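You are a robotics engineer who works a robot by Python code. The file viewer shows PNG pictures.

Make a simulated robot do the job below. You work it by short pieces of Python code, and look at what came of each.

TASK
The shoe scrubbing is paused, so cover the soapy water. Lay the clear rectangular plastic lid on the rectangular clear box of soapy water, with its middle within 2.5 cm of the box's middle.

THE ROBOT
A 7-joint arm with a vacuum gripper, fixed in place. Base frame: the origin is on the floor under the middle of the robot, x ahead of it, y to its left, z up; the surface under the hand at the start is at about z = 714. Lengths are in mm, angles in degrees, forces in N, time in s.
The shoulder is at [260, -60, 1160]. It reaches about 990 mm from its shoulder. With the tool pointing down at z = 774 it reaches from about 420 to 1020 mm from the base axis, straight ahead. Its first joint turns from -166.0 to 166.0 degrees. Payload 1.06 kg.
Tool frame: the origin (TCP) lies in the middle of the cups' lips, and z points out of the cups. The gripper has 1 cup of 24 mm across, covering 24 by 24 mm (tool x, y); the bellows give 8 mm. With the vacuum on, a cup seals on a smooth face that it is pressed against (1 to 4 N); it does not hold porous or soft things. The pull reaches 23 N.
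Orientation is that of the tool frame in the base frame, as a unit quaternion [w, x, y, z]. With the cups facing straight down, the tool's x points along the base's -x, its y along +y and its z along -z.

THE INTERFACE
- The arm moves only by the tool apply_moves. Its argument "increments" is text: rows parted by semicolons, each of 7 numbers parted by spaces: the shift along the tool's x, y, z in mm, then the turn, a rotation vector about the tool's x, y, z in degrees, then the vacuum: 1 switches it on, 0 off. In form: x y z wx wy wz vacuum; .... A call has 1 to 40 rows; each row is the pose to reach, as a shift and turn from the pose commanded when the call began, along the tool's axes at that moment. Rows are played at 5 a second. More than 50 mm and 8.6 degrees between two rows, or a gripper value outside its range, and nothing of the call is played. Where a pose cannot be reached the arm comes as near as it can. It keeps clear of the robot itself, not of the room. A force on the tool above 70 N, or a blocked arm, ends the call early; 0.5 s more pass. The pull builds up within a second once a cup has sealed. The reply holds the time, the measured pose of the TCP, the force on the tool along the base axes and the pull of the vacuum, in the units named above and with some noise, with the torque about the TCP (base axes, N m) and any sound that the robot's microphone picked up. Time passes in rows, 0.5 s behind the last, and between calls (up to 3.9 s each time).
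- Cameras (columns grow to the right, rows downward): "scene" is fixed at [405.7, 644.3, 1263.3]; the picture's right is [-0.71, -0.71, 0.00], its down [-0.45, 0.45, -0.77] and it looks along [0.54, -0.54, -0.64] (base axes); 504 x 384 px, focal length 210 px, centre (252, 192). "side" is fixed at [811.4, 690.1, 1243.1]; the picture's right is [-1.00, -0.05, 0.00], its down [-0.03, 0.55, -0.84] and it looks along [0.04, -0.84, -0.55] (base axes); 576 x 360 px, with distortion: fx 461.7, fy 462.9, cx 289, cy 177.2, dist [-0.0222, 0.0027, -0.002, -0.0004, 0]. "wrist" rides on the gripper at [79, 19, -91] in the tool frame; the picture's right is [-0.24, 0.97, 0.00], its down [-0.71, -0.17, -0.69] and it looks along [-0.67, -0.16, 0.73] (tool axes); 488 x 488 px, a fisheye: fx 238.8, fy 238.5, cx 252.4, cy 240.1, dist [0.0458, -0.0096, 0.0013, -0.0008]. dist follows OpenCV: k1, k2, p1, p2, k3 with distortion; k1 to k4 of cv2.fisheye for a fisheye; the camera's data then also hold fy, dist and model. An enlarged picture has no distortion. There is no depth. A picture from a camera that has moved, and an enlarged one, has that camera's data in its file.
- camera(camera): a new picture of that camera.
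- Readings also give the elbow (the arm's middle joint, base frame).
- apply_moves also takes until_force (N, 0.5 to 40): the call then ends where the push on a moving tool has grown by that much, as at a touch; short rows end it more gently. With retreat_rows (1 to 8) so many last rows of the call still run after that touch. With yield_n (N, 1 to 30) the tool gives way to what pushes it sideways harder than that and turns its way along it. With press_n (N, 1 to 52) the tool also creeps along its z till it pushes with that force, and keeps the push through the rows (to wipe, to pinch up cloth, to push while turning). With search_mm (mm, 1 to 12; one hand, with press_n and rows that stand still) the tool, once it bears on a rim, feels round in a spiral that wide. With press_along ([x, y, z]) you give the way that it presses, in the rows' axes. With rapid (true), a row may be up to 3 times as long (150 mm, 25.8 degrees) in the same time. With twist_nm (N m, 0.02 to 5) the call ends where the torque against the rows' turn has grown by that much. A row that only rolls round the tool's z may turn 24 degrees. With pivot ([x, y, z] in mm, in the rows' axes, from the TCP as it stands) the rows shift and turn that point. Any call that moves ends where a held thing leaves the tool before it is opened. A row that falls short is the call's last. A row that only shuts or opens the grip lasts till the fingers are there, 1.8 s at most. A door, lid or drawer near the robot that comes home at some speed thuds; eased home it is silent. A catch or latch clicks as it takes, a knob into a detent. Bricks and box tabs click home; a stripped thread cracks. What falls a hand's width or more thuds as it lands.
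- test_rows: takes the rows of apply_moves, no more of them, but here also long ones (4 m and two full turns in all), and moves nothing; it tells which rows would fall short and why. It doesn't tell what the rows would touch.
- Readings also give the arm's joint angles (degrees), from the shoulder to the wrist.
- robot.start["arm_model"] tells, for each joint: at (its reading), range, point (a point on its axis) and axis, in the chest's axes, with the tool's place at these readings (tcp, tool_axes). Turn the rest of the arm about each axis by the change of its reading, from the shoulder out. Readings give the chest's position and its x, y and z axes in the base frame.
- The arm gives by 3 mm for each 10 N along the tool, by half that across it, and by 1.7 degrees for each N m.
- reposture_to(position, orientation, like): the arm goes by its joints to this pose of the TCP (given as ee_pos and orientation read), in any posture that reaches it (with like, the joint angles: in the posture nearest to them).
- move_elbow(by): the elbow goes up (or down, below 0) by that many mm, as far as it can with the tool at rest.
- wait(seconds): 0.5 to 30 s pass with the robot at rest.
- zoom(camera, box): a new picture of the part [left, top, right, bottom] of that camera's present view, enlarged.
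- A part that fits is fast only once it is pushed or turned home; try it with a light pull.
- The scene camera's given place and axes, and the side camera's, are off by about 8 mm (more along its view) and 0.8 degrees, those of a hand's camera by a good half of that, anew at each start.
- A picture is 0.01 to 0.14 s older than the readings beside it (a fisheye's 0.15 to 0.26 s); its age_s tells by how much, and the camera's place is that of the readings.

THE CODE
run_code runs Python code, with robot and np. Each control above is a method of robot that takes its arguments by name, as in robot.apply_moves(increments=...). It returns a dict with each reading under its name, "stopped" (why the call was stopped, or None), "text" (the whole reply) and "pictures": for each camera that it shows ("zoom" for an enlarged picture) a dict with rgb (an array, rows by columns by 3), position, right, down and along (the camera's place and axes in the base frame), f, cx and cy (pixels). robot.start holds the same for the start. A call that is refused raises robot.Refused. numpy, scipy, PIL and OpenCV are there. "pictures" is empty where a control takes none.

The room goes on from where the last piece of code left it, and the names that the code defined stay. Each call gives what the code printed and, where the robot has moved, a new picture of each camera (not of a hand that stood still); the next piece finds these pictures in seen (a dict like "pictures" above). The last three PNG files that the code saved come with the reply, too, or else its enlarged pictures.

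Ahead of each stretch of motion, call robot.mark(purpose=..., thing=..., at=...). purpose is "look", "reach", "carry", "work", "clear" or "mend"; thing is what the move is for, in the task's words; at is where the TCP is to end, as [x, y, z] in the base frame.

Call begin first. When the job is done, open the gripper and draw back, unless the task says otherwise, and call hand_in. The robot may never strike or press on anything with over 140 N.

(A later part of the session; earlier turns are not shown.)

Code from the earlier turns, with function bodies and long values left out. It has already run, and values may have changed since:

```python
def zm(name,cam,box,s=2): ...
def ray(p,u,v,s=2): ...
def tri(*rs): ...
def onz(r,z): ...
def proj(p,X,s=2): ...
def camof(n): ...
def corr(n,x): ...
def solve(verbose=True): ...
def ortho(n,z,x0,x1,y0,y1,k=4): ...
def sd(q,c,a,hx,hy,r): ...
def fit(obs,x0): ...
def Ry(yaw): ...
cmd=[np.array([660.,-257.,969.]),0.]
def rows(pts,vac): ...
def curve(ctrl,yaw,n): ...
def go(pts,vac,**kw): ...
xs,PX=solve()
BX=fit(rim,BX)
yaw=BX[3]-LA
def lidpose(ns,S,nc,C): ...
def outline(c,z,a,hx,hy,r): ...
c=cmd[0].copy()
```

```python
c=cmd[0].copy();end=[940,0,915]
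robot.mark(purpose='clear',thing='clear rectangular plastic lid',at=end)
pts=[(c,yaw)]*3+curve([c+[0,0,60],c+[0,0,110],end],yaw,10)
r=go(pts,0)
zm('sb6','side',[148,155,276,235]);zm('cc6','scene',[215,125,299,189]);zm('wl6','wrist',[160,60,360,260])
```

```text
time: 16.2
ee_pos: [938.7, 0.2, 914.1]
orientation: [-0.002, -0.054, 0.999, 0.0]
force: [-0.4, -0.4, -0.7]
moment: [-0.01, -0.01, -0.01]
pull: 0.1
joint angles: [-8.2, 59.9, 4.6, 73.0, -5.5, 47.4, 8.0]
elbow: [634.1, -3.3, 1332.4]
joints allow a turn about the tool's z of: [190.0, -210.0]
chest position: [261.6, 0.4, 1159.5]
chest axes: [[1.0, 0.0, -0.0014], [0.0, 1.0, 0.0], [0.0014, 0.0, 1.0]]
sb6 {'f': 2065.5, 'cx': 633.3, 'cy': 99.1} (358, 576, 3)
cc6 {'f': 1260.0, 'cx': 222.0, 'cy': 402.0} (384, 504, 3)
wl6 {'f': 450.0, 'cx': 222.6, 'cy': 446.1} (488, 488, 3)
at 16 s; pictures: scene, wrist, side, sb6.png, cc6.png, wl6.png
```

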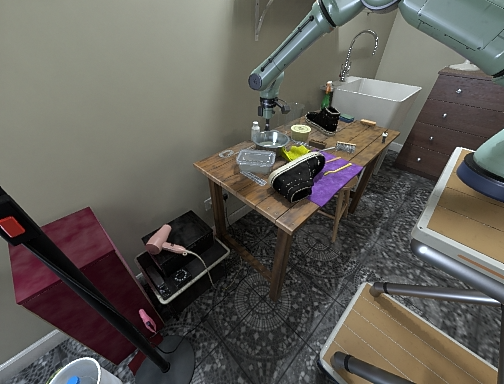

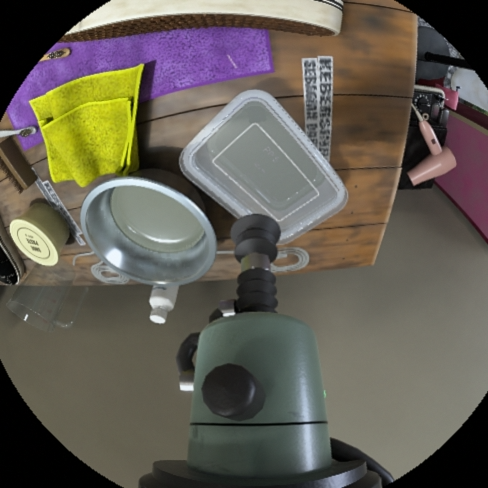

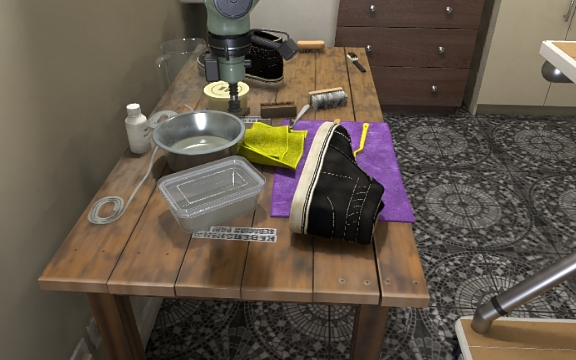

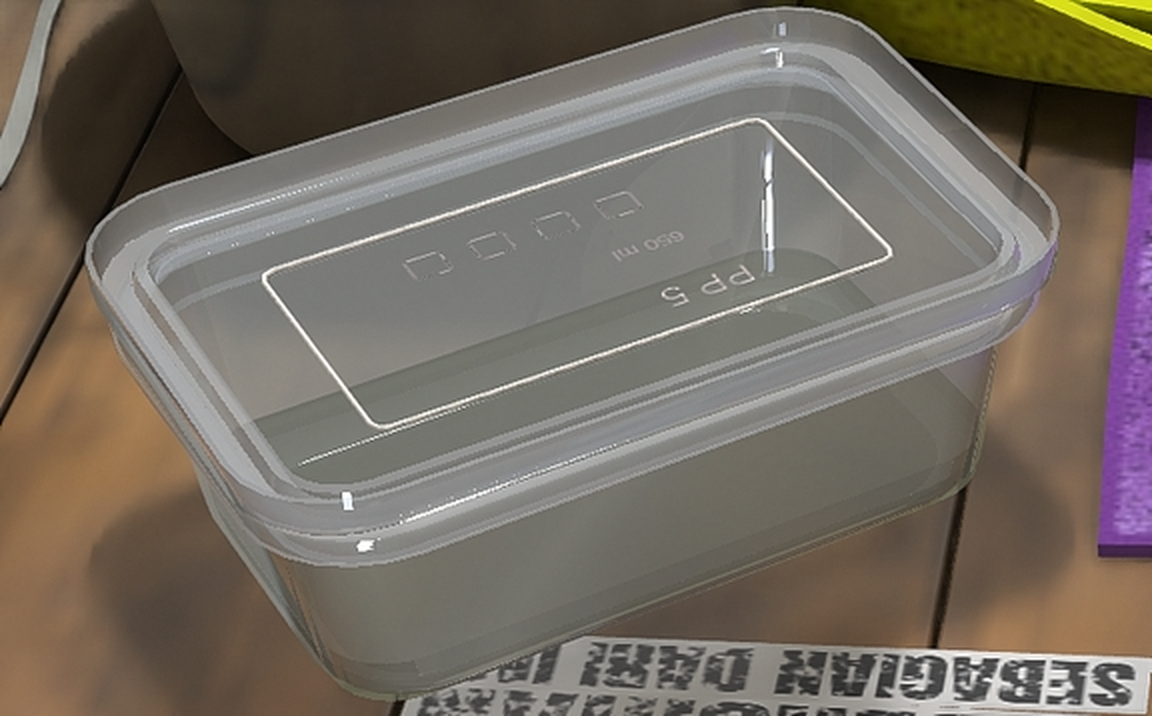

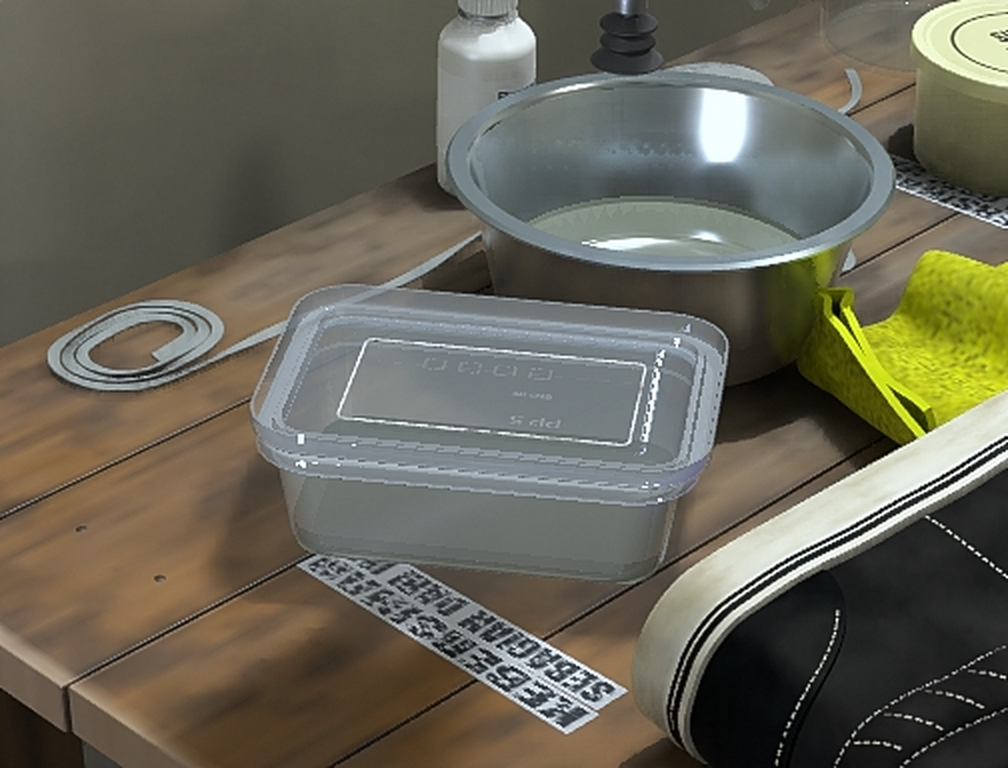

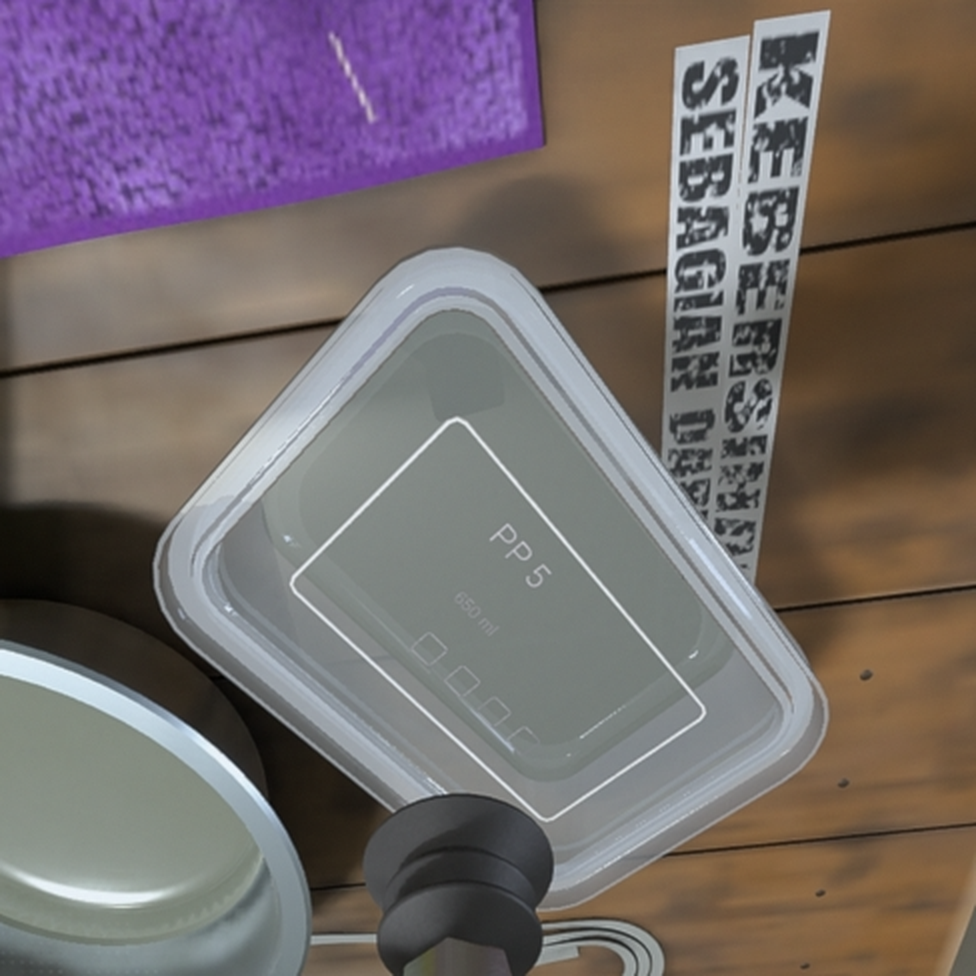

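```python
Q=[tri(ray(corr('sb6',xs),*a),ray(corr('cc6',xs),*b),ray(corr('wl6',xs),*c)) for a,b,c in zip([(259,274),(763,116),(895,255),(377,431)],[(365,338),(647,362),(632,446),(336,417)],[(549,823),(289,585),(457,415),(708,715)])]
for q in Q:print(q)
m=np.mean([q[0] for q in Q],0);print(m,np.linalg.norm(m[:2]-BX[:2]))
```

```text
(array([1051.5,   16.9,  770.1]), [0.5, 0.6, 0.4])
(array([959.7, -48.2, 770.2]), [0.7, 0.2, 0.9])
(array([924.4,   1.2, 768.8]), [0.2, 1.1, 1.0])
(array([1016.1,   66.4,  769.4]), [0.5, 0.5, 0.9])
[987.9   9.1 769.6] 0.48105950613232445
at 16 s; pictures: none, as the robot has not moved
```

Request:
hand_in()

```text
Handed in.
```

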